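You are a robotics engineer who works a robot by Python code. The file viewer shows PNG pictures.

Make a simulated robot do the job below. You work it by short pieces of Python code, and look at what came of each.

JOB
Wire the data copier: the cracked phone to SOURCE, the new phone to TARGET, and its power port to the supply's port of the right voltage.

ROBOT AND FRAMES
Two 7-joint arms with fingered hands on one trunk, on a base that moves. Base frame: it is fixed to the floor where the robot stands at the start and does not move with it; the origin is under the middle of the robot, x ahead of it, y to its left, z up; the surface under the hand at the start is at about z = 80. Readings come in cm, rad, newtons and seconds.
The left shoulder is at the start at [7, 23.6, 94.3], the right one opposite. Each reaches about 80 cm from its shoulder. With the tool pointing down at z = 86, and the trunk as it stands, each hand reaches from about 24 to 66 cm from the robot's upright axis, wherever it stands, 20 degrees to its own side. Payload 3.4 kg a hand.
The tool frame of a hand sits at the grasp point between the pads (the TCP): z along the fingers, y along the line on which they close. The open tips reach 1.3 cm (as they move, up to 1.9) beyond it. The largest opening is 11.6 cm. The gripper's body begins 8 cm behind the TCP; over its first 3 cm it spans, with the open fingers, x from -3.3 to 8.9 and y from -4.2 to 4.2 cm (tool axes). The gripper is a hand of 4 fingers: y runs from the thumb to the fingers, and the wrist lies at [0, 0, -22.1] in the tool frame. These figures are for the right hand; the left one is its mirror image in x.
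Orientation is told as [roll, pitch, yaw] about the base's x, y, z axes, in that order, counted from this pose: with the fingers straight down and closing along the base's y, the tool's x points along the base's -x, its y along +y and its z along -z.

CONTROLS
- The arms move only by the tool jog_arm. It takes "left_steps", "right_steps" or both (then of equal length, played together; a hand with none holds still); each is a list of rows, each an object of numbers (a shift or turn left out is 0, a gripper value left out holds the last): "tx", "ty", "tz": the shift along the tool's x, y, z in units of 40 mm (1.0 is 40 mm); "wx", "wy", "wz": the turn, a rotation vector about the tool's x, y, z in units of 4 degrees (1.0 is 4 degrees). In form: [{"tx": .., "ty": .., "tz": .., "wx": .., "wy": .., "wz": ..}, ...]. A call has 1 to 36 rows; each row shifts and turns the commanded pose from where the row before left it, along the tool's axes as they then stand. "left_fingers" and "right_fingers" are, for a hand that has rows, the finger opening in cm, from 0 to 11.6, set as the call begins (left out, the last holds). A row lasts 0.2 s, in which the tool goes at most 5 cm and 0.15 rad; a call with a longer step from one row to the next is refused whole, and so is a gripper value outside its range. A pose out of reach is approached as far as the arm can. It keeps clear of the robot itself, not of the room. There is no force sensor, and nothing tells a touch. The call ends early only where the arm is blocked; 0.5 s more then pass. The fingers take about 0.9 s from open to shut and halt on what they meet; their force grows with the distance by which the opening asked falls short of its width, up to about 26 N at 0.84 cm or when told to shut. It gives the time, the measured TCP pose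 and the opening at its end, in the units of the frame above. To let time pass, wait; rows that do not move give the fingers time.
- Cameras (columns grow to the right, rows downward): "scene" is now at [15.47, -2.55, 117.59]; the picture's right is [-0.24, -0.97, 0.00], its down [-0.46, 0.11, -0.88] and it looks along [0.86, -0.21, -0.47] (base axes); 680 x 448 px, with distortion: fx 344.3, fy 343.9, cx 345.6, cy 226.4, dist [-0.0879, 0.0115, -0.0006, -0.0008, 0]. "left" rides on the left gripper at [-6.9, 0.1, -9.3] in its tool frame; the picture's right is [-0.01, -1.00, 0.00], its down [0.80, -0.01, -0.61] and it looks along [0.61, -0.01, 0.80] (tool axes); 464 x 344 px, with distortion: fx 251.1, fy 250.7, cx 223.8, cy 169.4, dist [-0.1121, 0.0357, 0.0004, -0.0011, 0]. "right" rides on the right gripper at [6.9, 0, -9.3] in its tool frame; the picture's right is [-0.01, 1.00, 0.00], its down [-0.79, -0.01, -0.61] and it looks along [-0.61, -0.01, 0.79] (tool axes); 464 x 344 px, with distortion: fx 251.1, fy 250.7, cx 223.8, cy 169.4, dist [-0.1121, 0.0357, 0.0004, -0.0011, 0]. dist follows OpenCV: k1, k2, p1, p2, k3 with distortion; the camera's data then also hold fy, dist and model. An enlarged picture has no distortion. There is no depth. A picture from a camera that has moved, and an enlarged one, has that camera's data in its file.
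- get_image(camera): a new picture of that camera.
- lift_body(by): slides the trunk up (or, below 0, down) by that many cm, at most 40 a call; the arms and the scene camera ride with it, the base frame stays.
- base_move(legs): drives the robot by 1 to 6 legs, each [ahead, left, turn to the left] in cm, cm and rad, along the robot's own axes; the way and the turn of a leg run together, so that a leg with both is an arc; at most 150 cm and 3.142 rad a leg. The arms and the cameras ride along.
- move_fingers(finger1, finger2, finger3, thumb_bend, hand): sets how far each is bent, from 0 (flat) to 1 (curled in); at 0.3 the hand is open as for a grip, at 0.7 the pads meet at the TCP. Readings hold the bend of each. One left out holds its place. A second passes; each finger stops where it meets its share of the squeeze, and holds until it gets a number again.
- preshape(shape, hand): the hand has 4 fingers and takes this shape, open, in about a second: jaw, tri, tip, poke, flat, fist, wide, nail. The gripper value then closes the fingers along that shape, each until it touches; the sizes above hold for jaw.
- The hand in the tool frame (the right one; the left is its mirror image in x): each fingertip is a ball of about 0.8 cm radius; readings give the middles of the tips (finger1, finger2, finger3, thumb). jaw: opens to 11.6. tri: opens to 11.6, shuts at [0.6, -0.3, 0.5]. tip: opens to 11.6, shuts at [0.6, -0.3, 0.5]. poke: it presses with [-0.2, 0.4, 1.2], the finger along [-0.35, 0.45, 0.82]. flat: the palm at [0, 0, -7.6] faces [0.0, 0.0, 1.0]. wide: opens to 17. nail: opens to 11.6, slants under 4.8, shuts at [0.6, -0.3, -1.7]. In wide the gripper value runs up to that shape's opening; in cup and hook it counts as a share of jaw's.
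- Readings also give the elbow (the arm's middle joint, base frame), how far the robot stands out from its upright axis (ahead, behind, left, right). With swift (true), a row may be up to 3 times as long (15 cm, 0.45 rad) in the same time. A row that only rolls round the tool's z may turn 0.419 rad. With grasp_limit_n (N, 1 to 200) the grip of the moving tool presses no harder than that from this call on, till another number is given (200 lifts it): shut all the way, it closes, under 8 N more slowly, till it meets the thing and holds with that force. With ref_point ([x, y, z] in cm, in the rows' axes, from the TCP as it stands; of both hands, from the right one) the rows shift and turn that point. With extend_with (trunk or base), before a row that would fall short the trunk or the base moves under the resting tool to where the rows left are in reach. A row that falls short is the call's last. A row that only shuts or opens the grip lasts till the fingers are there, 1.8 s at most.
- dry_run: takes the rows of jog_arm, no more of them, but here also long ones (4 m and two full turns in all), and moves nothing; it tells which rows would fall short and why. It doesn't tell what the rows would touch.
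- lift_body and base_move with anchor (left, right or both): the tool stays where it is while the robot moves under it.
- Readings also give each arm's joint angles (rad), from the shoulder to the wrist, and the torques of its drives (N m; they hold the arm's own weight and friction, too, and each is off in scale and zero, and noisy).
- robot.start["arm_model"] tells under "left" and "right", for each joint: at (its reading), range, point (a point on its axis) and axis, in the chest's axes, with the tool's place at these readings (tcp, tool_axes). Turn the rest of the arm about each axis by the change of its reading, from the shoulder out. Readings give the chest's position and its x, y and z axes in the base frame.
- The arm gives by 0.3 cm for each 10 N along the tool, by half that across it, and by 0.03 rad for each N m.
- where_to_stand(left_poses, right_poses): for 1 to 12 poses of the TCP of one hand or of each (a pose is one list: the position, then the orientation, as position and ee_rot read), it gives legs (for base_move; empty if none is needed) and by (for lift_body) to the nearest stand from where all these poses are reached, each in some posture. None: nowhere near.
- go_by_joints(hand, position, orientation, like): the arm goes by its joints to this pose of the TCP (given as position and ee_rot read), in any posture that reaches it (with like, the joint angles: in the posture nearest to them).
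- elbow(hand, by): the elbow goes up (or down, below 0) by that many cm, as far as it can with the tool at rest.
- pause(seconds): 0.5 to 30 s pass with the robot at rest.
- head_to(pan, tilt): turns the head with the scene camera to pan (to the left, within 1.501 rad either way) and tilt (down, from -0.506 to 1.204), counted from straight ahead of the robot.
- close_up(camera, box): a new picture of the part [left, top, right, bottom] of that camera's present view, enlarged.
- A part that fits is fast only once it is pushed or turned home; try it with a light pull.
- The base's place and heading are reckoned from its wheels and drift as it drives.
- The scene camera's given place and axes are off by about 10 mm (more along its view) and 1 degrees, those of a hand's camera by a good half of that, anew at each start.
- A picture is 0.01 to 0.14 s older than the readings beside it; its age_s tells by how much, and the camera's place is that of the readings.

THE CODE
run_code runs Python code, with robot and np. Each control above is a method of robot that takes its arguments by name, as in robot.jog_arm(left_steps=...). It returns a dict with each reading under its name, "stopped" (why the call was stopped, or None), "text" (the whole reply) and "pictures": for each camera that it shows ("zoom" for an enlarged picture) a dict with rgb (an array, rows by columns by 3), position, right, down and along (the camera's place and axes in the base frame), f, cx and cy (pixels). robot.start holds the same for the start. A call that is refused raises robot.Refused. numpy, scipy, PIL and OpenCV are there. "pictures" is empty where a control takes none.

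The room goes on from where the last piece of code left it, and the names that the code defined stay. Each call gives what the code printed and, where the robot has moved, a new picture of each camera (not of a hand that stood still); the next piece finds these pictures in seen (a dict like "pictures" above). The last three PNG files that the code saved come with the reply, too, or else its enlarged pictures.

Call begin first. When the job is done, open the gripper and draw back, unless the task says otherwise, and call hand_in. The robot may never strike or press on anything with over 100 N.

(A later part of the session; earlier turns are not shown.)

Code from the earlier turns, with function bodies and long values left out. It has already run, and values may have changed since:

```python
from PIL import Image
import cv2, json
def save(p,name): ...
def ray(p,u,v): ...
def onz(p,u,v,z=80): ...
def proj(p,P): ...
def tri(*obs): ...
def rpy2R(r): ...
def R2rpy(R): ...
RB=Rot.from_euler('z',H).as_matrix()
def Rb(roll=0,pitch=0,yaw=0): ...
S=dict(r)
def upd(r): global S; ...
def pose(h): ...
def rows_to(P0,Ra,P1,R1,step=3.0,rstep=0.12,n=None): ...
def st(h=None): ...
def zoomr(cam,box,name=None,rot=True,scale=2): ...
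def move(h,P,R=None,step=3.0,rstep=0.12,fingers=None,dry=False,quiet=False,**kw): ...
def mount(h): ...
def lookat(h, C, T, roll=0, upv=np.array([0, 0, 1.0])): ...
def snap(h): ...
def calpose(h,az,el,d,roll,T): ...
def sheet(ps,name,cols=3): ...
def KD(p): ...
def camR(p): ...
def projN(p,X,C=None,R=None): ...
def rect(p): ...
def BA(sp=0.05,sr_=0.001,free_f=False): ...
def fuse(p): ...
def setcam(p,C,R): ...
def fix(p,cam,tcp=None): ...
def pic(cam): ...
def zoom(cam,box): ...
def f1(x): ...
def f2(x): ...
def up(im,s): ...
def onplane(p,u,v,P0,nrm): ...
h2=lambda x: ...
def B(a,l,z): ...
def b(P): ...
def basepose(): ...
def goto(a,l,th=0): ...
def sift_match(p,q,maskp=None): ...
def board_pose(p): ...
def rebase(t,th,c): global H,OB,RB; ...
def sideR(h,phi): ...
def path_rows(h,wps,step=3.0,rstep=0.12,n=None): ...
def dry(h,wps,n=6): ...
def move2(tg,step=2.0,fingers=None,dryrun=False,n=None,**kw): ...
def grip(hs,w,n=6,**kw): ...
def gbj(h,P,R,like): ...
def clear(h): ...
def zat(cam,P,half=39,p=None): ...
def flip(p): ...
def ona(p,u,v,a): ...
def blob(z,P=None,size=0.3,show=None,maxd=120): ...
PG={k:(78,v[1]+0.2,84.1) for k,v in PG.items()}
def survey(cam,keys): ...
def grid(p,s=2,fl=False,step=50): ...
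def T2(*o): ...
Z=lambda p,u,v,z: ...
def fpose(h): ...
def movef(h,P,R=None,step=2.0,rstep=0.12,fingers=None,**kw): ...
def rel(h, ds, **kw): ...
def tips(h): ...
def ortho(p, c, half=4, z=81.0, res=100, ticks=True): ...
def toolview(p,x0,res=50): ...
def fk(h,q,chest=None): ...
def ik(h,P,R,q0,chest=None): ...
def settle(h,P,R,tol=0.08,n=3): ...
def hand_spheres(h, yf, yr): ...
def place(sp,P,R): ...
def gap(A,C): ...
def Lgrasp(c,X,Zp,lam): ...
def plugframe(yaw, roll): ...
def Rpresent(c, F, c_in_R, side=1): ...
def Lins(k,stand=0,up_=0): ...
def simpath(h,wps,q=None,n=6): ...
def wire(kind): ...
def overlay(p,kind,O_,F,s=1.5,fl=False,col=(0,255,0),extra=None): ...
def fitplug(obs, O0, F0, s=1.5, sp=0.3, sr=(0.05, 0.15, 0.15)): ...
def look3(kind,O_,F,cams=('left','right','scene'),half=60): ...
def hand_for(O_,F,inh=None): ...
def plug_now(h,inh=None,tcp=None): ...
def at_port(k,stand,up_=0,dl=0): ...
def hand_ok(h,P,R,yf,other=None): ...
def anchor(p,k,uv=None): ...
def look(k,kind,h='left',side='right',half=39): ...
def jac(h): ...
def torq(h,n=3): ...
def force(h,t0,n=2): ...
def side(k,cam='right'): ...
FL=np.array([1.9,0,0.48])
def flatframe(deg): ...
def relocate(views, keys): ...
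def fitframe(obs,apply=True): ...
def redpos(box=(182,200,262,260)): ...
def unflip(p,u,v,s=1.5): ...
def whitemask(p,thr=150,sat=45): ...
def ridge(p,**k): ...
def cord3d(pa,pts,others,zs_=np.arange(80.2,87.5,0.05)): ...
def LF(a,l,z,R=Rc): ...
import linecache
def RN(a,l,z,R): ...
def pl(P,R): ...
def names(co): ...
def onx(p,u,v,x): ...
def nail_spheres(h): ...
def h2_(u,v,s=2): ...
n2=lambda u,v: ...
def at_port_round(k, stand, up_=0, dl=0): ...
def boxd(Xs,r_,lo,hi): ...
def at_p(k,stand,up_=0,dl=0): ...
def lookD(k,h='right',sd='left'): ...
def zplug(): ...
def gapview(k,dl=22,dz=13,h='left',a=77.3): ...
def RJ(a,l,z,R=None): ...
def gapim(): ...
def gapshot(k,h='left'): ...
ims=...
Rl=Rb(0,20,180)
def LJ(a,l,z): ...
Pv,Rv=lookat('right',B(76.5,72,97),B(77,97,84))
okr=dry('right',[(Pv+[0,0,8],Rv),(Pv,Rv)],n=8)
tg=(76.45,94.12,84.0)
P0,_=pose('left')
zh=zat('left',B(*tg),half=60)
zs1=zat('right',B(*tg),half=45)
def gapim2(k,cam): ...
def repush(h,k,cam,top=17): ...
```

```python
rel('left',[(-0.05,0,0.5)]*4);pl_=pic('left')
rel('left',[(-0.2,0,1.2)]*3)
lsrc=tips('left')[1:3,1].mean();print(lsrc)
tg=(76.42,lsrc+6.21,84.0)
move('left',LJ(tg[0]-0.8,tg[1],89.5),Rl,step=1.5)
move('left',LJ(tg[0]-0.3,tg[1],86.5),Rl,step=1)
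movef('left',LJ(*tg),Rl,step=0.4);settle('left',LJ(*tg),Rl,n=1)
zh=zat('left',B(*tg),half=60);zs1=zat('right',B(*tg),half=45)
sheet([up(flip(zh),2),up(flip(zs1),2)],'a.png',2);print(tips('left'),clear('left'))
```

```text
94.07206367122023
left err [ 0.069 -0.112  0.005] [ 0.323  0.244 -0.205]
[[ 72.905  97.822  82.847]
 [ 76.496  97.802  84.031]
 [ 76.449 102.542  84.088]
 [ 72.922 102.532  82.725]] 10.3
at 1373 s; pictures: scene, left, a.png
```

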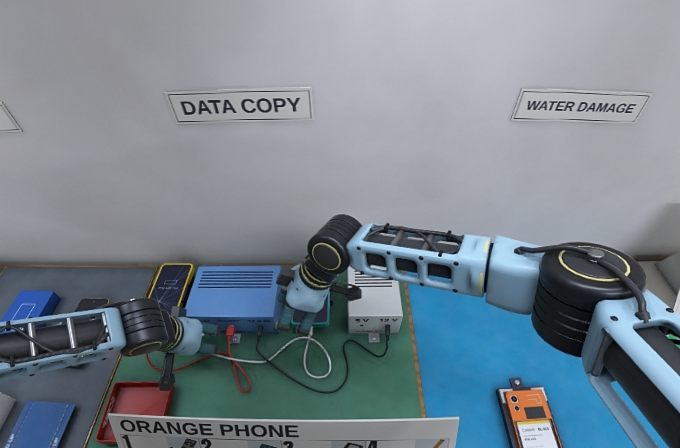

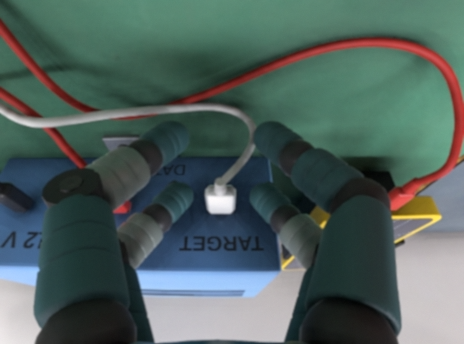

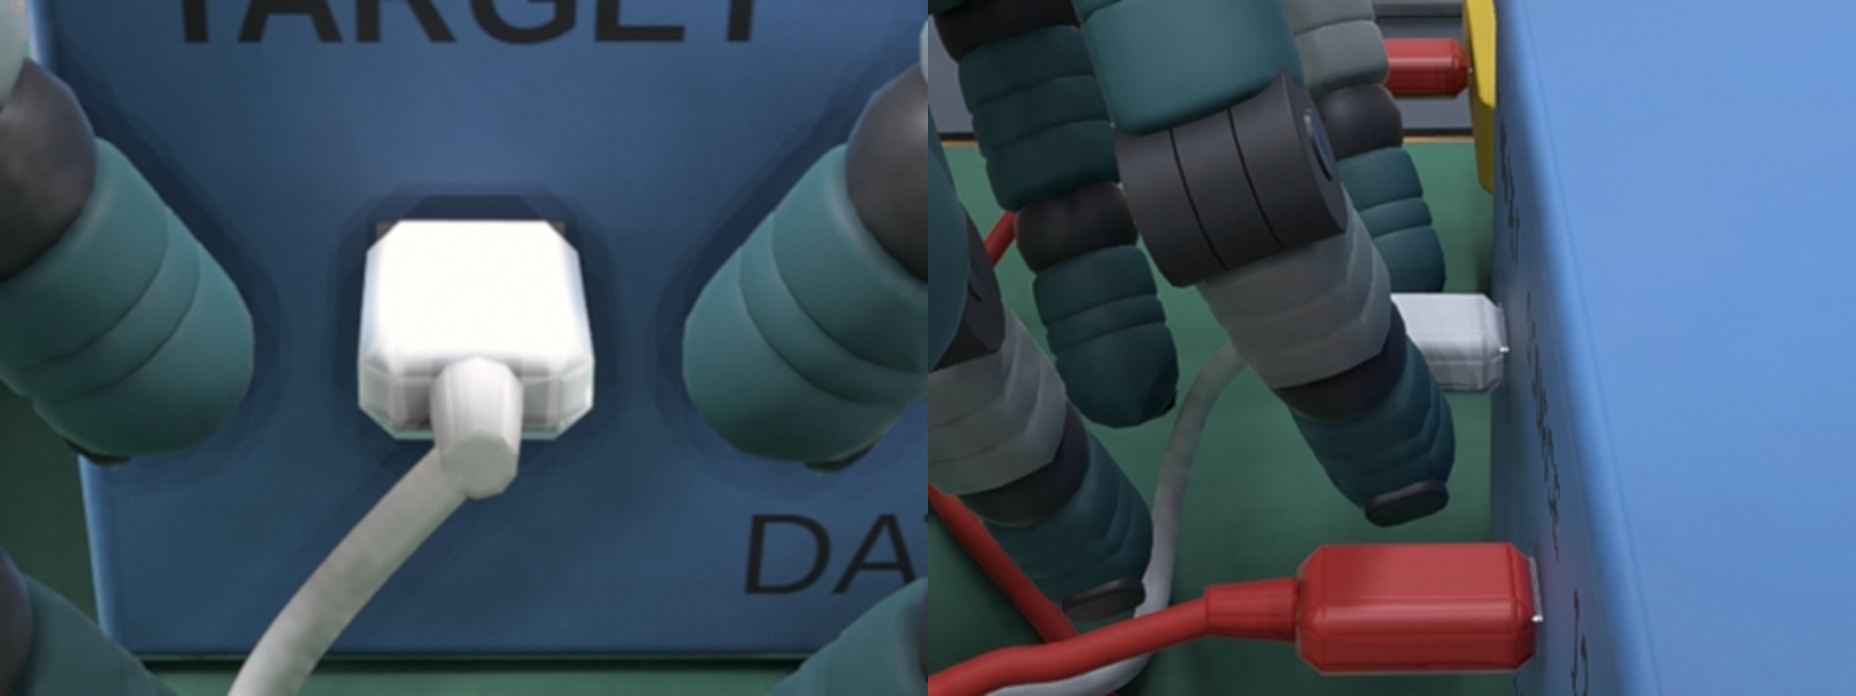

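```python
rel('left',[(0,-0.05,0.03)])
repush('left','tgt','right',top=16)
rel('left',[(-0.05,0,0.5)]*4);pl_=pic('left')
rel('left',[(-0.2,0,1.2)]*4)
z_=zat('right',B(77,97,84),half=50)
sheet([up(flip(pl_),2),up(flip(z_),2)],'b.png',2)
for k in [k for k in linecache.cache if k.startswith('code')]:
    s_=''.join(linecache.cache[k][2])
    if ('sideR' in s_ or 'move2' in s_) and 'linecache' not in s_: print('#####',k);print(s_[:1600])
```

```text
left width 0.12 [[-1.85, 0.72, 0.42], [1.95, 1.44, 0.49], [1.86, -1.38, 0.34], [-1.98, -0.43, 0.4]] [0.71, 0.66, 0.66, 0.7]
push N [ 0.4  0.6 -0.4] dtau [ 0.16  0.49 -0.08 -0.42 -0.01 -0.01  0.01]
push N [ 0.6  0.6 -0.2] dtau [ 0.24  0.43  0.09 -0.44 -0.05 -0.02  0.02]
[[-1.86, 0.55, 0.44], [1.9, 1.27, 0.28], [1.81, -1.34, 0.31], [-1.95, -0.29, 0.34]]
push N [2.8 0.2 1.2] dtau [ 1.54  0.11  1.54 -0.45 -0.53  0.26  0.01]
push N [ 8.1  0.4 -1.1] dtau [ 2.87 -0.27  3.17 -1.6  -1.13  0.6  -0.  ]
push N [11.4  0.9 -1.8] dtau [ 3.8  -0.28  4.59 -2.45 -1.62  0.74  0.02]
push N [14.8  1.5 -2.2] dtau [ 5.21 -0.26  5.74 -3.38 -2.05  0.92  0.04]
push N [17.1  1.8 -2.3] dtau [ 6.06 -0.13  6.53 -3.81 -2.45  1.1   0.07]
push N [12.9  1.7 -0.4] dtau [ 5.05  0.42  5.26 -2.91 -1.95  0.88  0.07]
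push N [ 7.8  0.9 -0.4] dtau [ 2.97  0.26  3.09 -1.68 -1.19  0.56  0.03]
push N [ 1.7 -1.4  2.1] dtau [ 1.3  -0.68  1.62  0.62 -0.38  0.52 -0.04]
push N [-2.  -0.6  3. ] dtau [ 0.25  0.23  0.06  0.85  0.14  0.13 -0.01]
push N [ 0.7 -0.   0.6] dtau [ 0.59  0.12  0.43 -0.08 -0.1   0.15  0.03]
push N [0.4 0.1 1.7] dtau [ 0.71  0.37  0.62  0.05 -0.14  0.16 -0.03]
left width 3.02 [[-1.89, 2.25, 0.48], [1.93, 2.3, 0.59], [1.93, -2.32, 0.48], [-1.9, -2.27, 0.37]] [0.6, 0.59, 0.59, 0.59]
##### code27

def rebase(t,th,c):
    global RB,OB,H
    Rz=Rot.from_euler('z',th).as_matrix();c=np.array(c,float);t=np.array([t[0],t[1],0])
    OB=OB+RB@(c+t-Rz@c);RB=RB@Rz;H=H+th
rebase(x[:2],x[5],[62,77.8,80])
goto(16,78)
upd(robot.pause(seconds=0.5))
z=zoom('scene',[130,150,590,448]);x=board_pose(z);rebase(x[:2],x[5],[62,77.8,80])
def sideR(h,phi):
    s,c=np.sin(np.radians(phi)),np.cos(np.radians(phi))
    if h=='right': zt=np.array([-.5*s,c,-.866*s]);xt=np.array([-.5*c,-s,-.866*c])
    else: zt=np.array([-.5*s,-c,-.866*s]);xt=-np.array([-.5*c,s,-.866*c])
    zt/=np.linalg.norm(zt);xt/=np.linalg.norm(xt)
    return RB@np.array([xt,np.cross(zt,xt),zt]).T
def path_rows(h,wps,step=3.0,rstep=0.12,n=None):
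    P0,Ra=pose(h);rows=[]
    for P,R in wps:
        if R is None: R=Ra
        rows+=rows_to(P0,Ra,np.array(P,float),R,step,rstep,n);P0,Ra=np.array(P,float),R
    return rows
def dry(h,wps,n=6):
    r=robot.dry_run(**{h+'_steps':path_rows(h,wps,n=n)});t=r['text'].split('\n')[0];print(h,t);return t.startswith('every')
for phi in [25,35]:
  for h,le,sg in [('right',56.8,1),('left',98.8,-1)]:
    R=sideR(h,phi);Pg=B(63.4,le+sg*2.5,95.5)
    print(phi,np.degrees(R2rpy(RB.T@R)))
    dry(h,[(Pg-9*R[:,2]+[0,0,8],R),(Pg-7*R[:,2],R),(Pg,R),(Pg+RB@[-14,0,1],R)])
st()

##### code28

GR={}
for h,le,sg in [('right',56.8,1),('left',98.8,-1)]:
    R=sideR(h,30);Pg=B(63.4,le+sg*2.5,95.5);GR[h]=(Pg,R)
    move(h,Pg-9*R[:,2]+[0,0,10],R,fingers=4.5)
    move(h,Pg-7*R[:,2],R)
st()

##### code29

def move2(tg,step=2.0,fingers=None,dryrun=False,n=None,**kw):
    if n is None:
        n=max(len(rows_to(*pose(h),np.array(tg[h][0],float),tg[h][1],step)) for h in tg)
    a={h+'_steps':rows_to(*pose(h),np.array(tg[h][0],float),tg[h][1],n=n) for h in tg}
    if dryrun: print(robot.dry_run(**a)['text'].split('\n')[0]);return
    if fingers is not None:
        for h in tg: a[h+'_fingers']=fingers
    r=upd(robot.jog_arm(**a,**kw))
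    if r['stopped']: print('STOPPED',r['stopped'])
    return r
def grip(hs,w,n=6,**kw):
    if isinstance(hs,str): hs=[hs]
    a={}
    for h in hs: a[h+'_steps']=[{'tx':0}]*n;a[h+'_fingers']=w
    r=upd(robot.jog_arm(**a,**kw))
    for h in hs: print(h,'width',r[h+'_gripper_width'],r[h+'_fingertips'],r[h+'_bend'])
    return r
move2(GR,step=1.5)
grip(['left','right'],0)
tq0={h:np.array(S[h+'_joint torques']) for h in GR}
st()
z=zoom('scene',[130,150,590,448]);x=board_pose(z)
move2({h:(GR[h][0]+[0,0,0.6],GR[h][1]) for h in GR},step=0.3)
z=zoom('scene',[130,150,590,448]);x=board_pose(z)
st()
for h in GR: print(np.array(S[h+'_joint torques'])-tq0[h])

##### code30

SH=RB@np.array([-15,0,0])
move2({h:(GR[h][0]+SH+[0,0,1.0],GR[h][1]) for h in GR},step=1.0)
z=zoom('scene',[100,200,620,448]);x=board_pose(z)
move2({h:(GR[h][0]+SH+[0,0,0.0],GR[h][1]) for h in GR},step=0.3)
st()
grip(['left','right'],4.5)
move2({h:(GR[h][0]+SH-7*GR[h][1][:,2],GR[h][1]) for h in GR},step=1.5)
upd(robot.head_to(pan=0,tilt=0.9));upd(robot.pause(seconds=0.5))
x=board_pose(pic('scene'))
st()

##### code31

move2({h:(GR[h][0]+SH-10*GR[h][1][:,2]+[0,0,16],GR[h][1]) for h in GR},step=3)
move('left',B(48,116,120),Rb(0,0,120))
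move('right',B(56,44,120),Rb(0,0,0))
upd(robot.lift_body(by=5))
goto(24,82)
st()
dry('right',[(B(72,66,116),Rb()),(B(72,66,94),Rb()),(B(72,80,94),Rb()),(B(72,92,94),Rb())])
at 1401 s; pictures: scene, left, a.png, b.png
```

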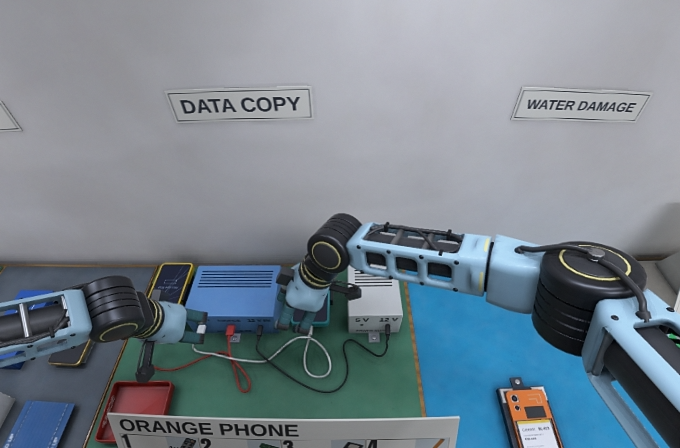

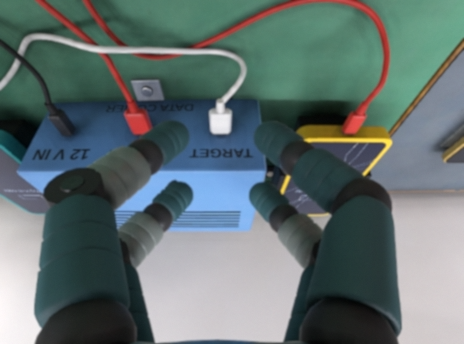

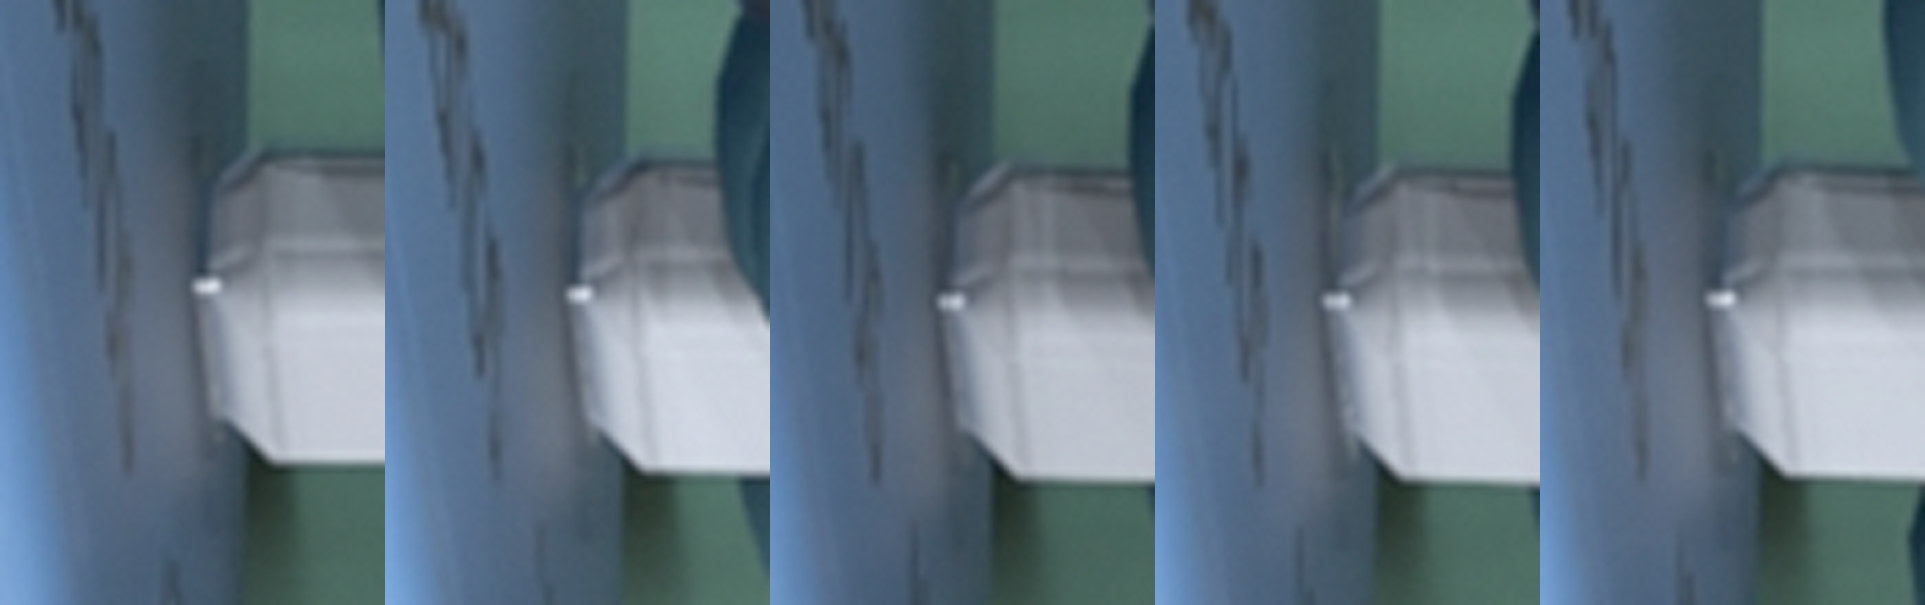

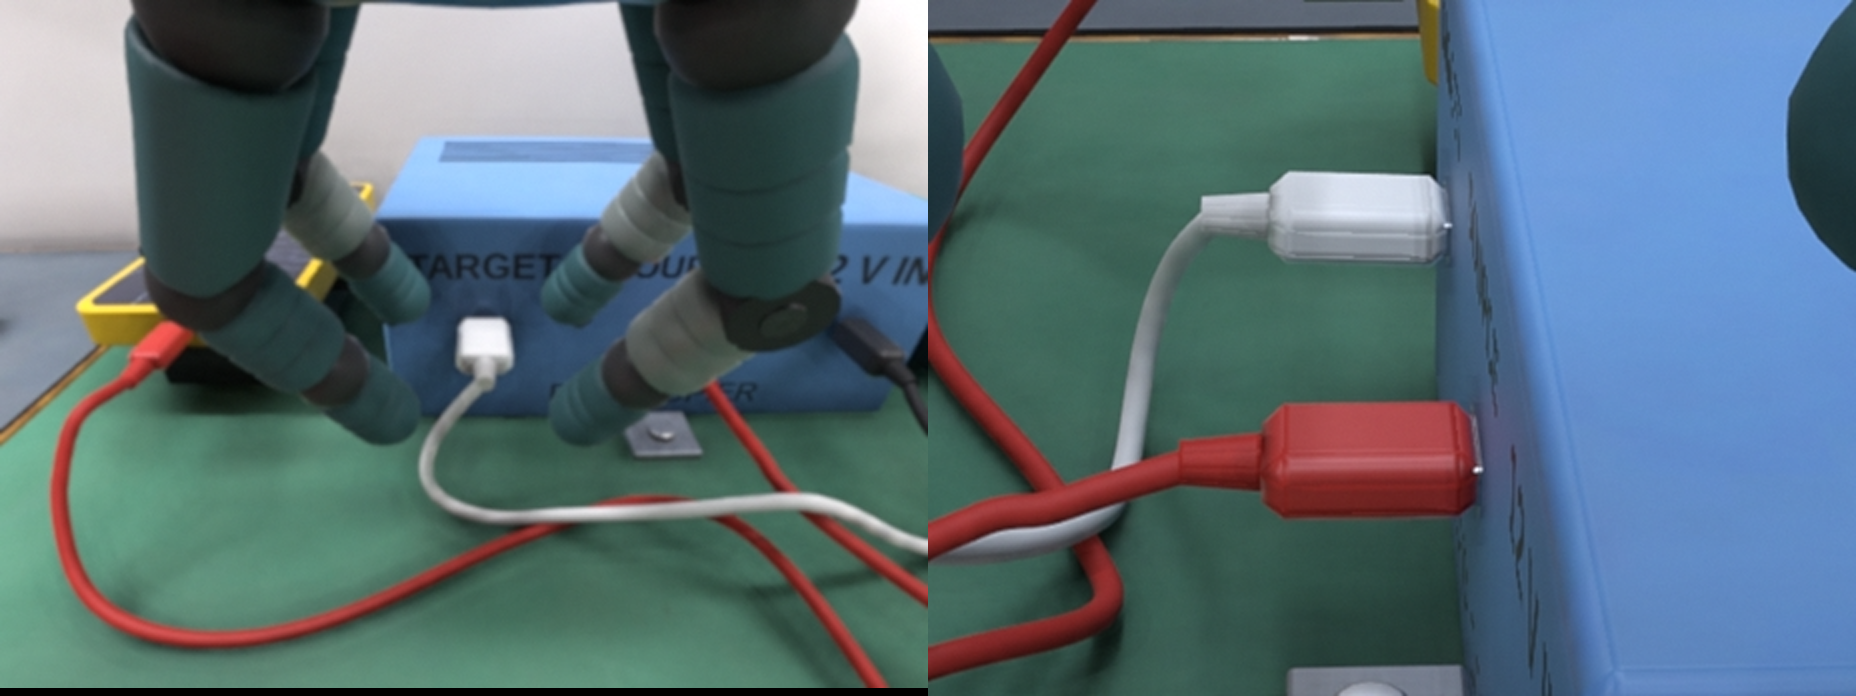

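```python
P0,_=pose('right');move('right',P0+[0,0,10],step=2.5)
P0,_=pose('left');move('left',P0+[0,0,10],step=2.5)
print(dry('right',[(B(72,66,112),Rb(0,0,30)),(B(69,42,118),Rb(0,0,0))],n=8),dry('left',[(B(72,106,110),Rb(0,10,150)),(B(66,108,118),Rb(0,0,120))],n=8))
move('right',B(72,66,112),Rb(0,0,30));move('right',B(69,42,118),Rb(0,0,0))
move('left',B(72,106,110),Rb(0,10,150));move('left',B(66,108,118),Rb(0,0,120))
upd(robot.pause(seconds=0.5))
z_=zat('scene',B(70,85,81),half=150);Image.fromarray(up(z_['rgb'],2)).save('a.png')
goto(16,78)
upd(robot.head_to(pan=0,tilt=0.9));upd(robot.pause(seconds=0.5))
xb=board_pose(pic('scene'))
st()
```

```text
right every row is in reach
left every row is in reach
True True
base (array([15.405, 77.539]), np.float64(0.005508154418204125))
board shift [-15.423   0.066  -0.036] turn deg [0.091 0.008 0.18 ] n 115 rms 0.37
left bench [ 51.881 116.526 118.   ] rpy [ -0.115  -0.172 120.866] w 3.02 q [ 1.731  1.552 -1.388  2.073  1.74  -1.869 -2.058] elbow [ 25.298 128.907 130.82 ]
right bench [ 55.799  50.599 117.72 ] rpy [0.172 0.115 0.659] w 4.0 q [ 1.824  1.215 -1.518  2.056  1.789 -1.782 -0.71 ] elbow [ 34.7    29.627 133.37 ]
base [15.413 77.543] 0.006 chest z 129.83 t 1417.8
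at 1418 s; pictures: scene, right, left, a.png
```

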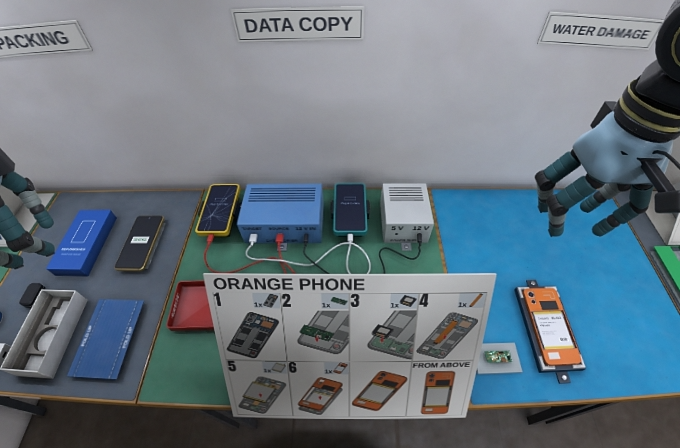

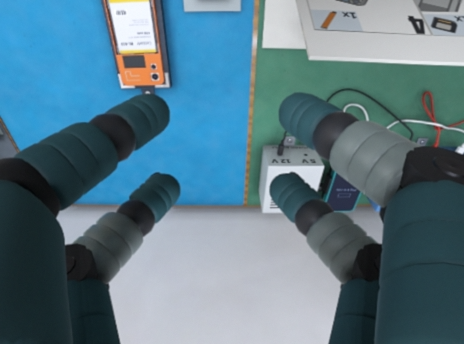

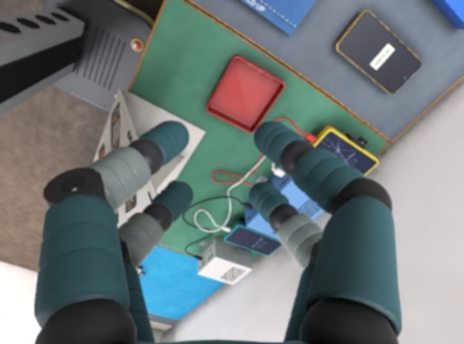

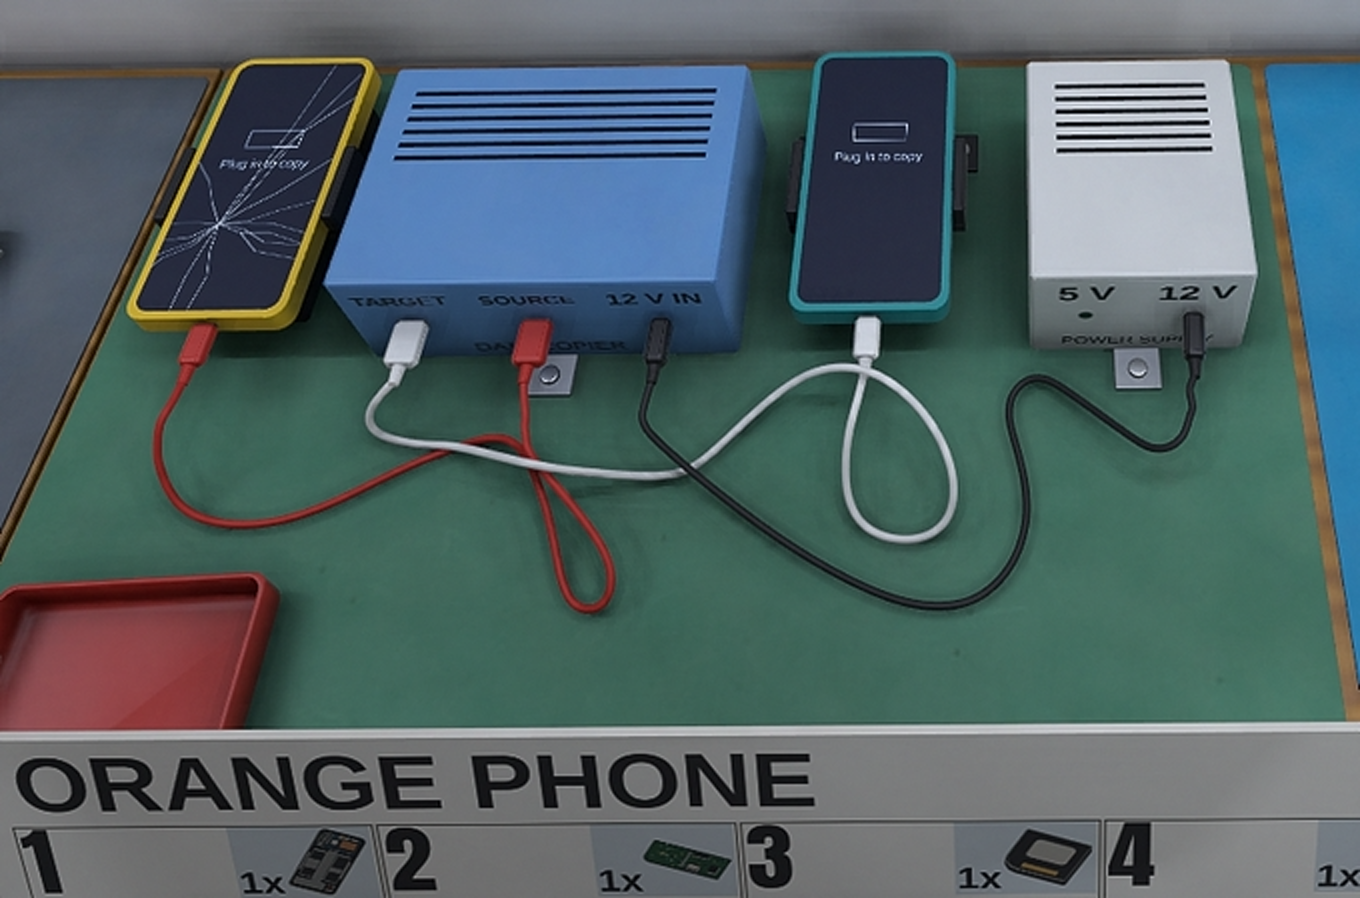

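```python
upd(robot.lift_body(by=-5))
SHa=xb[0];GR={}
for h,le,sg in [('right',56.8,1),('left',98.8,-1)]:
    R=sideR(h,30);Pg=B(63.4+SHa,le+sg*2.5+xb[1],95.5);GR[h]=(Pg,R)
    wps=[(Pg-10*R[:,2]+[0,0,14],R),(Pg-7*R[:,2],R),(Pg,R),(Pg+RB@[13.5,0,0],R)]
    dry(h,wps,n=8);simpath(h,wps)
st()
z1=zat('left',B(60,95,80.3),half=45);z2=zat('right',B(58,58,80.3),half=45)
sheet([up(z1['rgb'],2),up(z2['rgb'],2)],'a.png',2)
```

```text
right every row is in reach
right [ 50.5  50.7 113.8] q [ 1.63  1.55 -1.68  1.78  2.68 -1.59 -2.61] err 0.0 board 9.1 elbow [ 26.  27. 125.]
right [49.7 53.3 98.5] q [ 1.38  1.41 -1.88  1.71  2.65 -1.32 -2.98] err 0.0 board 6.4 elbow [ 29.  28. 123.]
right [48.  59.4 95.5] q [ 1.31  1.34 -1.92  1.84  2.64 -1.1  -2.98] err 0.0 board 9.6 elbow [ 31.  29. 122.]
right [61.5 59.4 95.5] q [ 1.31  0.9  -1.84  1.2   2.77 -1.34 -2.99] err 0.0 board 8.6 elbow [ 41.  35. 119.]
left every row is in reach
left [ 50.5 105.  113.8] q [ 1.53  1.53 -1.58  1.79  2.68 -1.58 -2.6 ] err 0.0 board 10.4 elbow [ 26. 129. 125.]
left [ 49.7 102.4  98.5] q [ 1.29  1.4  -1.77  1.72  2.63 -1.32 -2.96] err 0.0 board 6.5 elbow [ 29. 128. 122.]
left [48.  96.4 95.5] q [ 1.22  1.33 -1.81  1.84  2.61 -1.1  -2.95] err 0.0 board 9.7 elbow [ 31. 128. 121.]
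left [61.5 96.4 95.5] q [ 1.26  0.9  -1.74  1.2   2.71 -1.35 -2.95] err 0.0 board 8.7 elbow [ 40. 121. 119.]
left bench [ 51.785 116.43  113.03 ] rpy [ -0.115  -0.057 120.866] w 3.02 q [ 1.733  1.552 -1.388  2.073  1.74  -1.869 -2.059] elbow [ 25.499 128.955 126.01 ]
right bench [ 55.649  50.69  112.88 ] rpy [0.172 0.057 0.659] w 4.0 q [ 1.826  1.215 -1.517  2.058  1.791 -1.784 -0.709] elbow [ 34.172  29.643 128.18 ]
base [15.413 77.543] 0.006 chest z 124.87 t 1418.9
at 1419 s; pictures: scene, right, left, a.png
```

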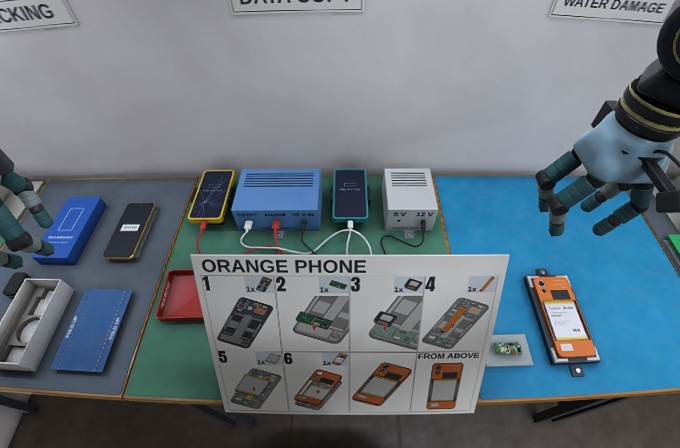

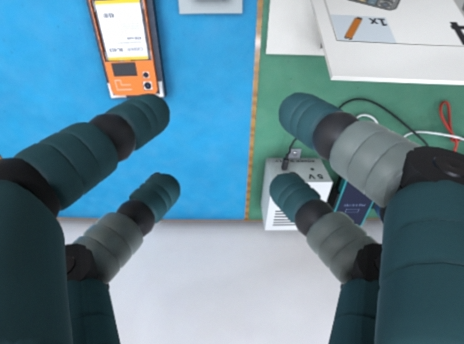

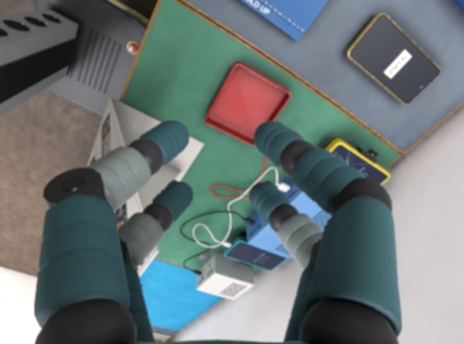

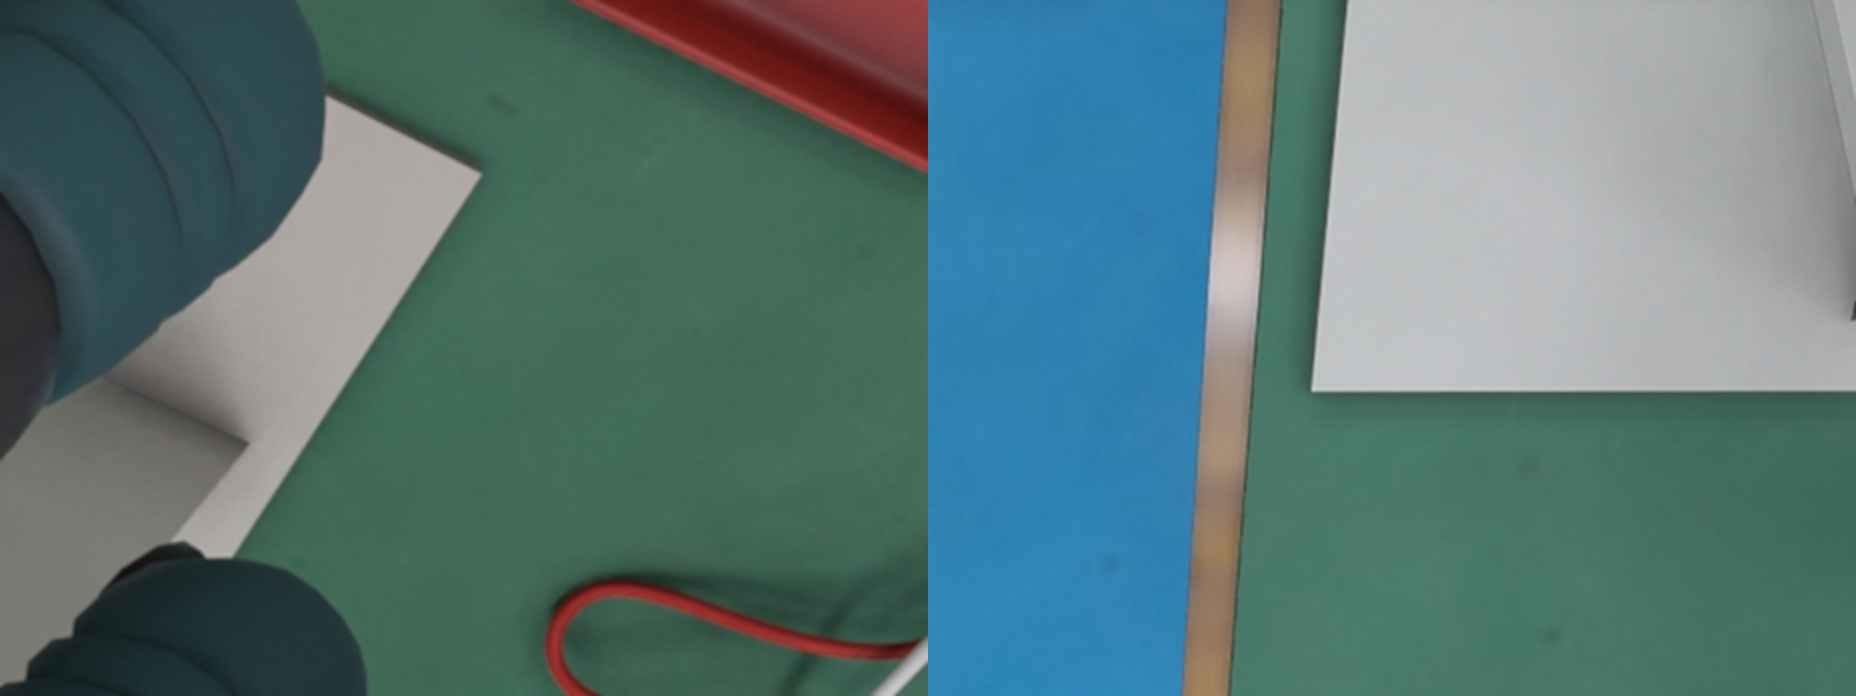

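```python
for h in GR:
    Pg,R=GR[h]
    move(h,Pg-11*R[:,2]+[0,0,15],R,fingers=4.5)
    move(h,Pg-9*R[:,2]+[0,0,6],R,step=2)
    move(h,Pg-7*R[:,2],R,step=2)
upd(robot.pause(seconds=0.5));st()
ims=[]
for h in GR:
    p_=pic(h);im=up(p_['rgb'],2).copy()
    le=56.8 if h=='right' else 98.8
    for t_ in np.linspace(-6,6,7):
        uv=projN(p_,B(63.4+SHa+0.5*t_,le+xb[1],95.5+0.866*t_))[0]*2;cv2.drawMarker(im,tuple(np.int32(uv)),(255,0,0),0,10,1)
    ims.append(im)
sheet(ims,'a.png',2)
```

```text
left bench [ 49.672 102.342  98.63 ] rpy [ 49.274  48.644 131.065] w 4.42 q [ 1.176  1.412 -1.66   1.73   2.615 -1.318 -2.951] elbow [ 28.611 128.342 122.17 ]
right bench [49.781 53.392 98.46 ] rpy [ 49.446 -48.358  49.017] w 4.49 q [ 1.314  1.415 -1.817  1.721  2.639 -1.316 -2.976] elbow [ 29.231  27.546 122.75 ]
base [15.413 77.543] 0.006 chest z 124.98 t 1432.3
at 1432 s; pictures: scene, right, left, a.png
```

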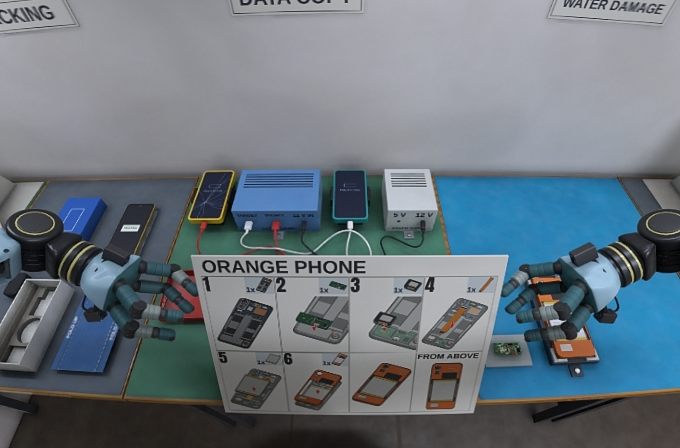

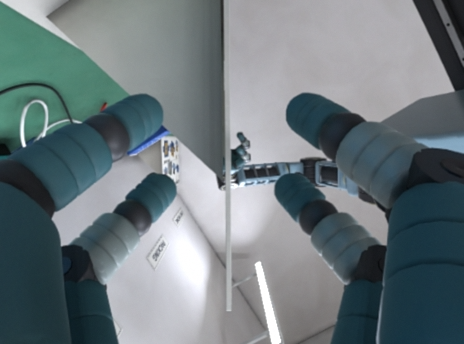

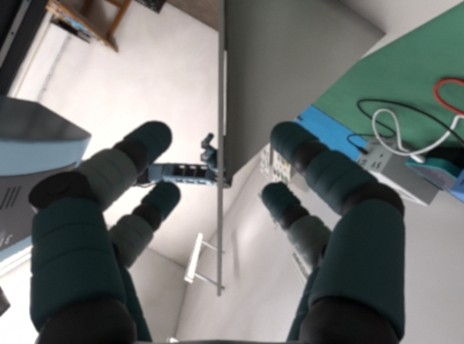

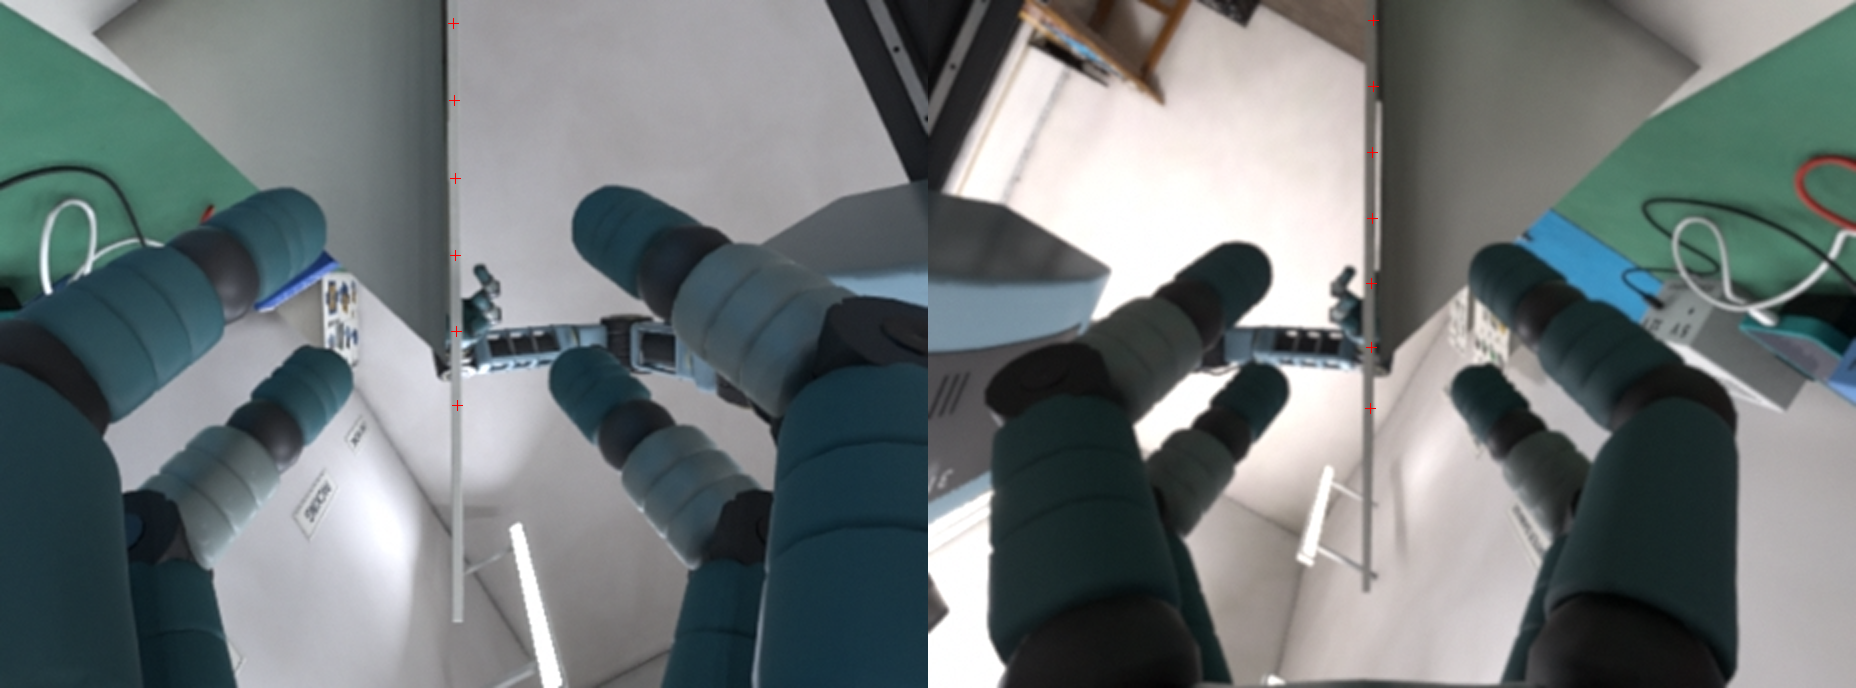

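```python
move2(GR,step=1.5)
grip(['left','right'],0,n=8,grasp_limit_n=200)
upd(robot.pause(seconds=0.5))
G0={h:pose(h) for h in GR}
x_=board_pose(pic('scene'))
def slide(d,dz=0.05): 
    move2({h:(G0[h][0]+RB@np.array([d,0,dz]),G0[h][1]) for h in GR},step=0.4)
    upd(robot.pause(seconds=0.5))
    try: return board_pose(pic('scene'))
    except Exception as e: print('no pose',e)
slide(3.5);ims=[pic('right')['rgb'],pic('left')['rgb']]
slide(7.0);ims+=[pic('right')['rgb'],pic('left')['rgb']]
sheet([up(i,2) for i in ims],'a.png',2);st()
```

```text
left width 0.01 [[-1.91, 0.74, 0.43], [1.92, 0.79, 0.59], [1.87, -0.51, 0.47], [-1.86, -0.53, 0.28]] [0.7, 0.7, 0.71, 0.73]
right width 0.02 [[1.9, 0.62, 0.37], [-1.91, 0.54, 0.36], [-1.93, -0.62, 0.34], [1.86, -0.56, 0.33]] [0.71, 0.71, 0.71, 0.72]
board shift [-15.403   0.065   0.005] turn deg [ 0.096 -0.095 -0.04 ] n 120 rms 0.35
board shift [-11.805   0.076   0.027] turn deg [ 0.095 -0.293 -0.14 ] n 145 rms 0.36
board shift [-8.285  0.023  0.021] turn deg [-0.036 -0.28   0.448] n 142 rms 0.26
left bench [54.83  96.218 95.31 ] rpy [ 49.332  48.644 131.294] w 0.01 q [ 0.852  1.127 -1.272  1.569  2.461 -1.272 -2.817] elbow [ 33.436 125.262 116.56 ]
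right bench [55.05  59.446 95.43 ] rpy [ 48.701 -48.701  49.647] w 0.02 q [ 0.845  1.133 -1.258  1.564  2.456 -1.285 -2.82 ] elbow [ 33.705  30.877 116.49 ]
base [15.413 77.543] 0.006 chest z 124.92 t 1443.3
at 1443 s; pictures: scene, right, left, a.png
```

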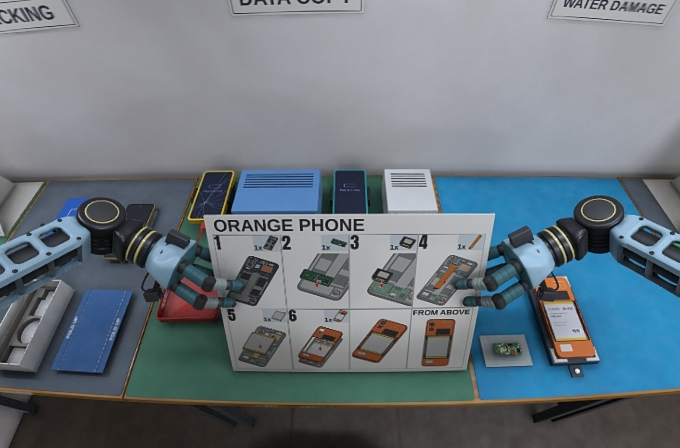

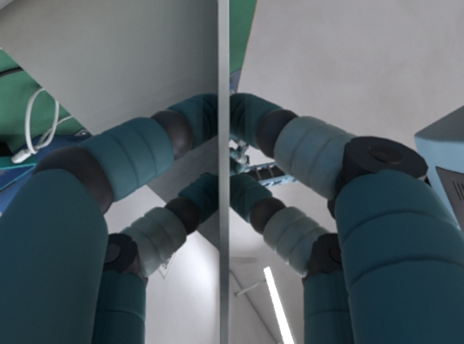

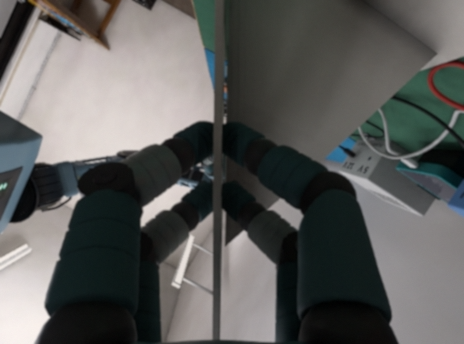

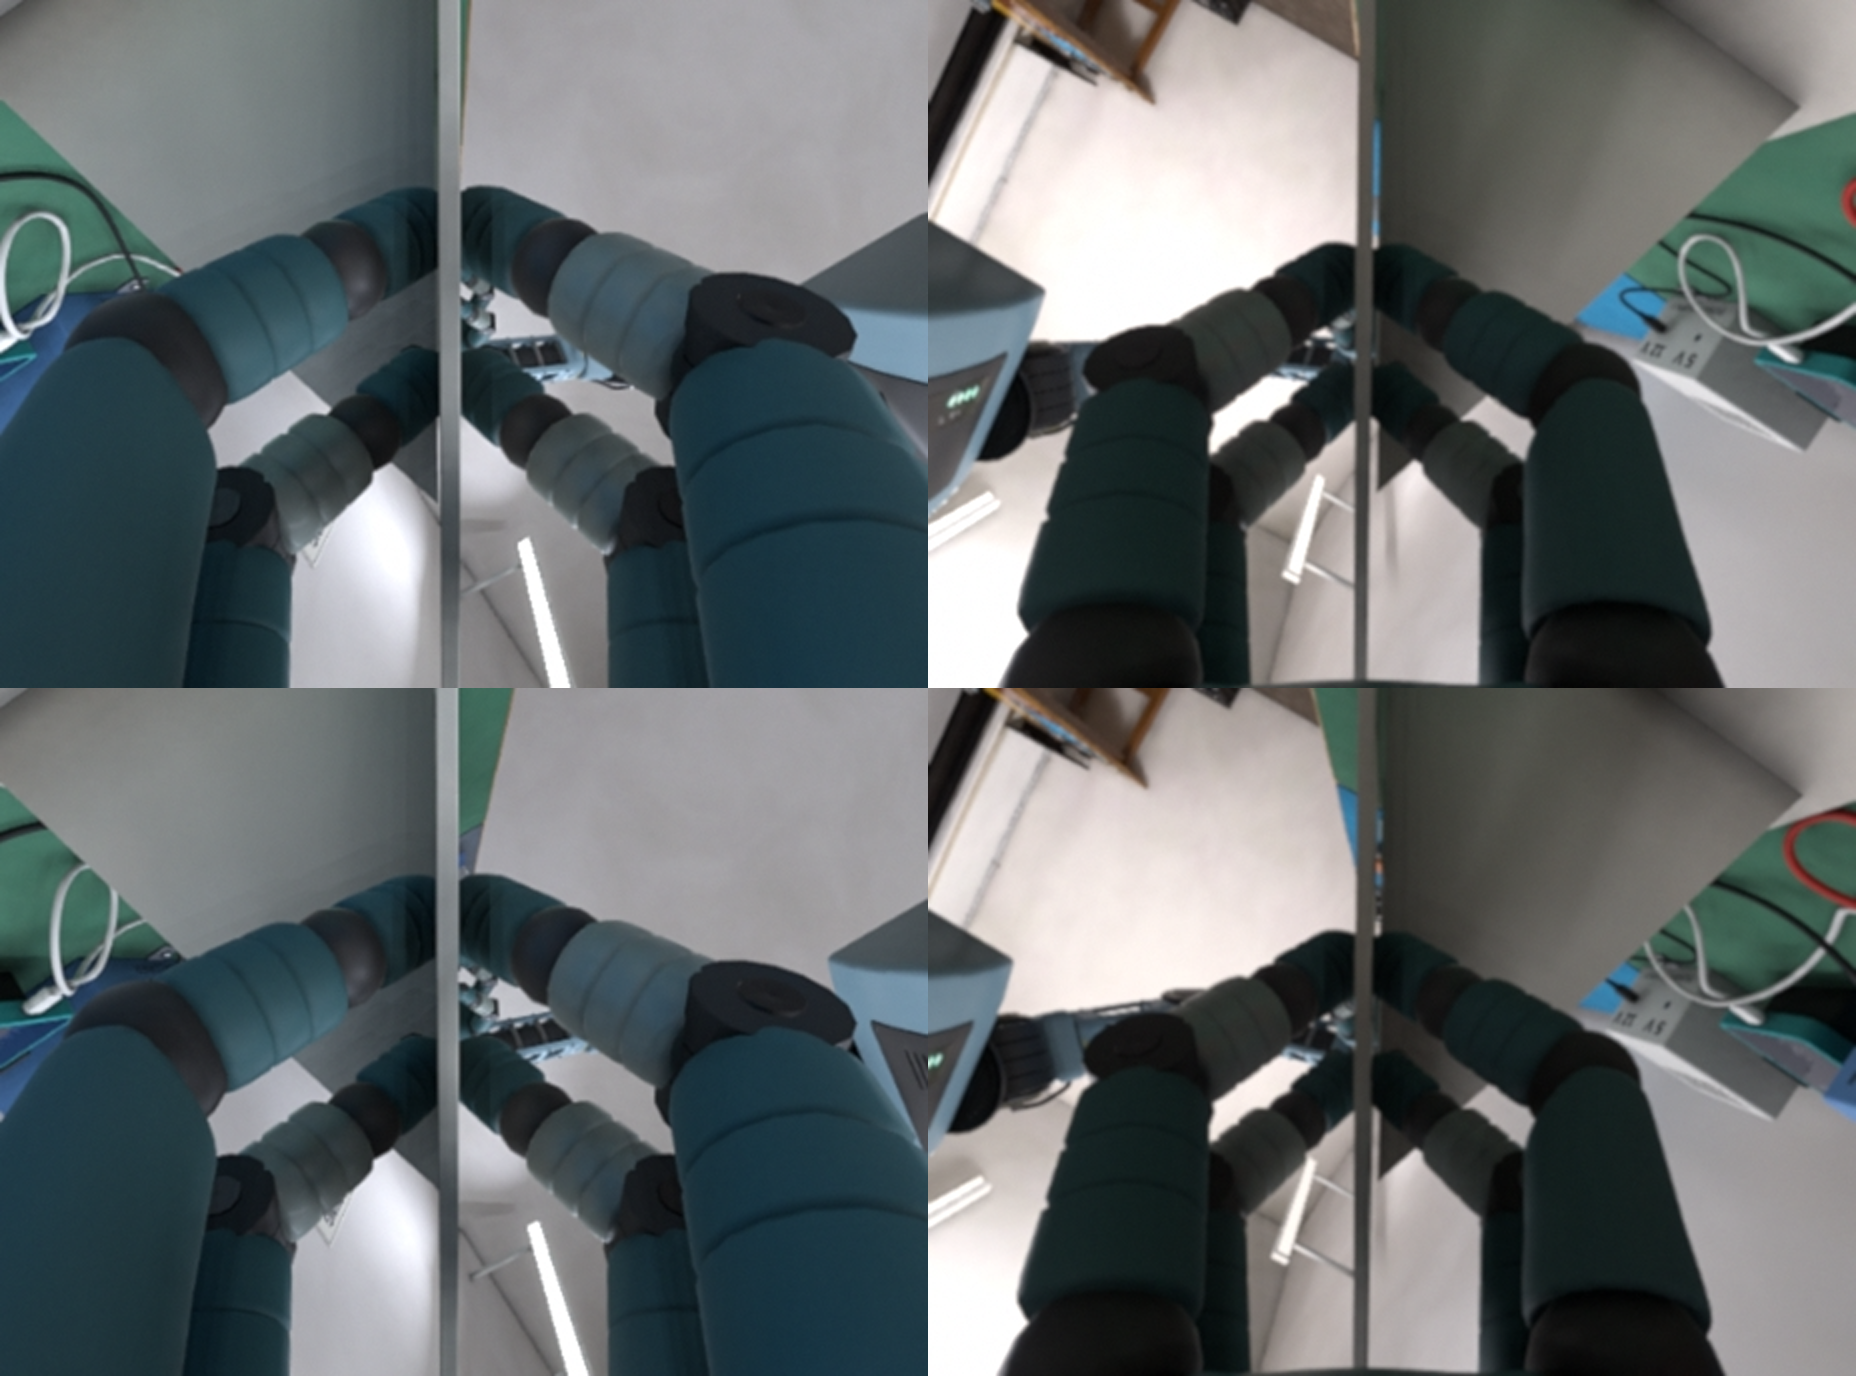

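```python
slide(10.0);ims=[pic('right')['rgb'],pic('left')['rgb']]
slide(12.4);ims+=[pic('right')['rgb'],pic('left')['rgb']]
sheet([up(i,2) for i in ims],'a.png',2);st()
```

```text
board shift [-5.516  0.208 -0.005] turn deg [ 0.187 -0.104 -0.169] n 155 rms 0.4
board shift [-2.859 -0.044  0.   ] turn deg [ 0.08  -0.031  0.112] n 158 rms 0.34
left bench [60.37 96.1  95.32] rpy [ 49.446  48.53  131.007] w 0.01 q [ 0.88   0.911 -1.161  1.267  2.37  -1.431 -2.782] elbow [ 37.232 121.495 113.85 ]
right bench [60.468 59.433 95.39 ] rpy [ 48.873 -48.701  49.475] w 0.02 q [ 0.887  0.937 -1.18   1.276  2.388 -1.428 -2.801] elbow [ 37.252  34.039 114.42 ]
base [15.405 77.539] 0.006 chest z 124.99 t 1448.1
at 1448 s; pictures: scene, right, left, a.png
```

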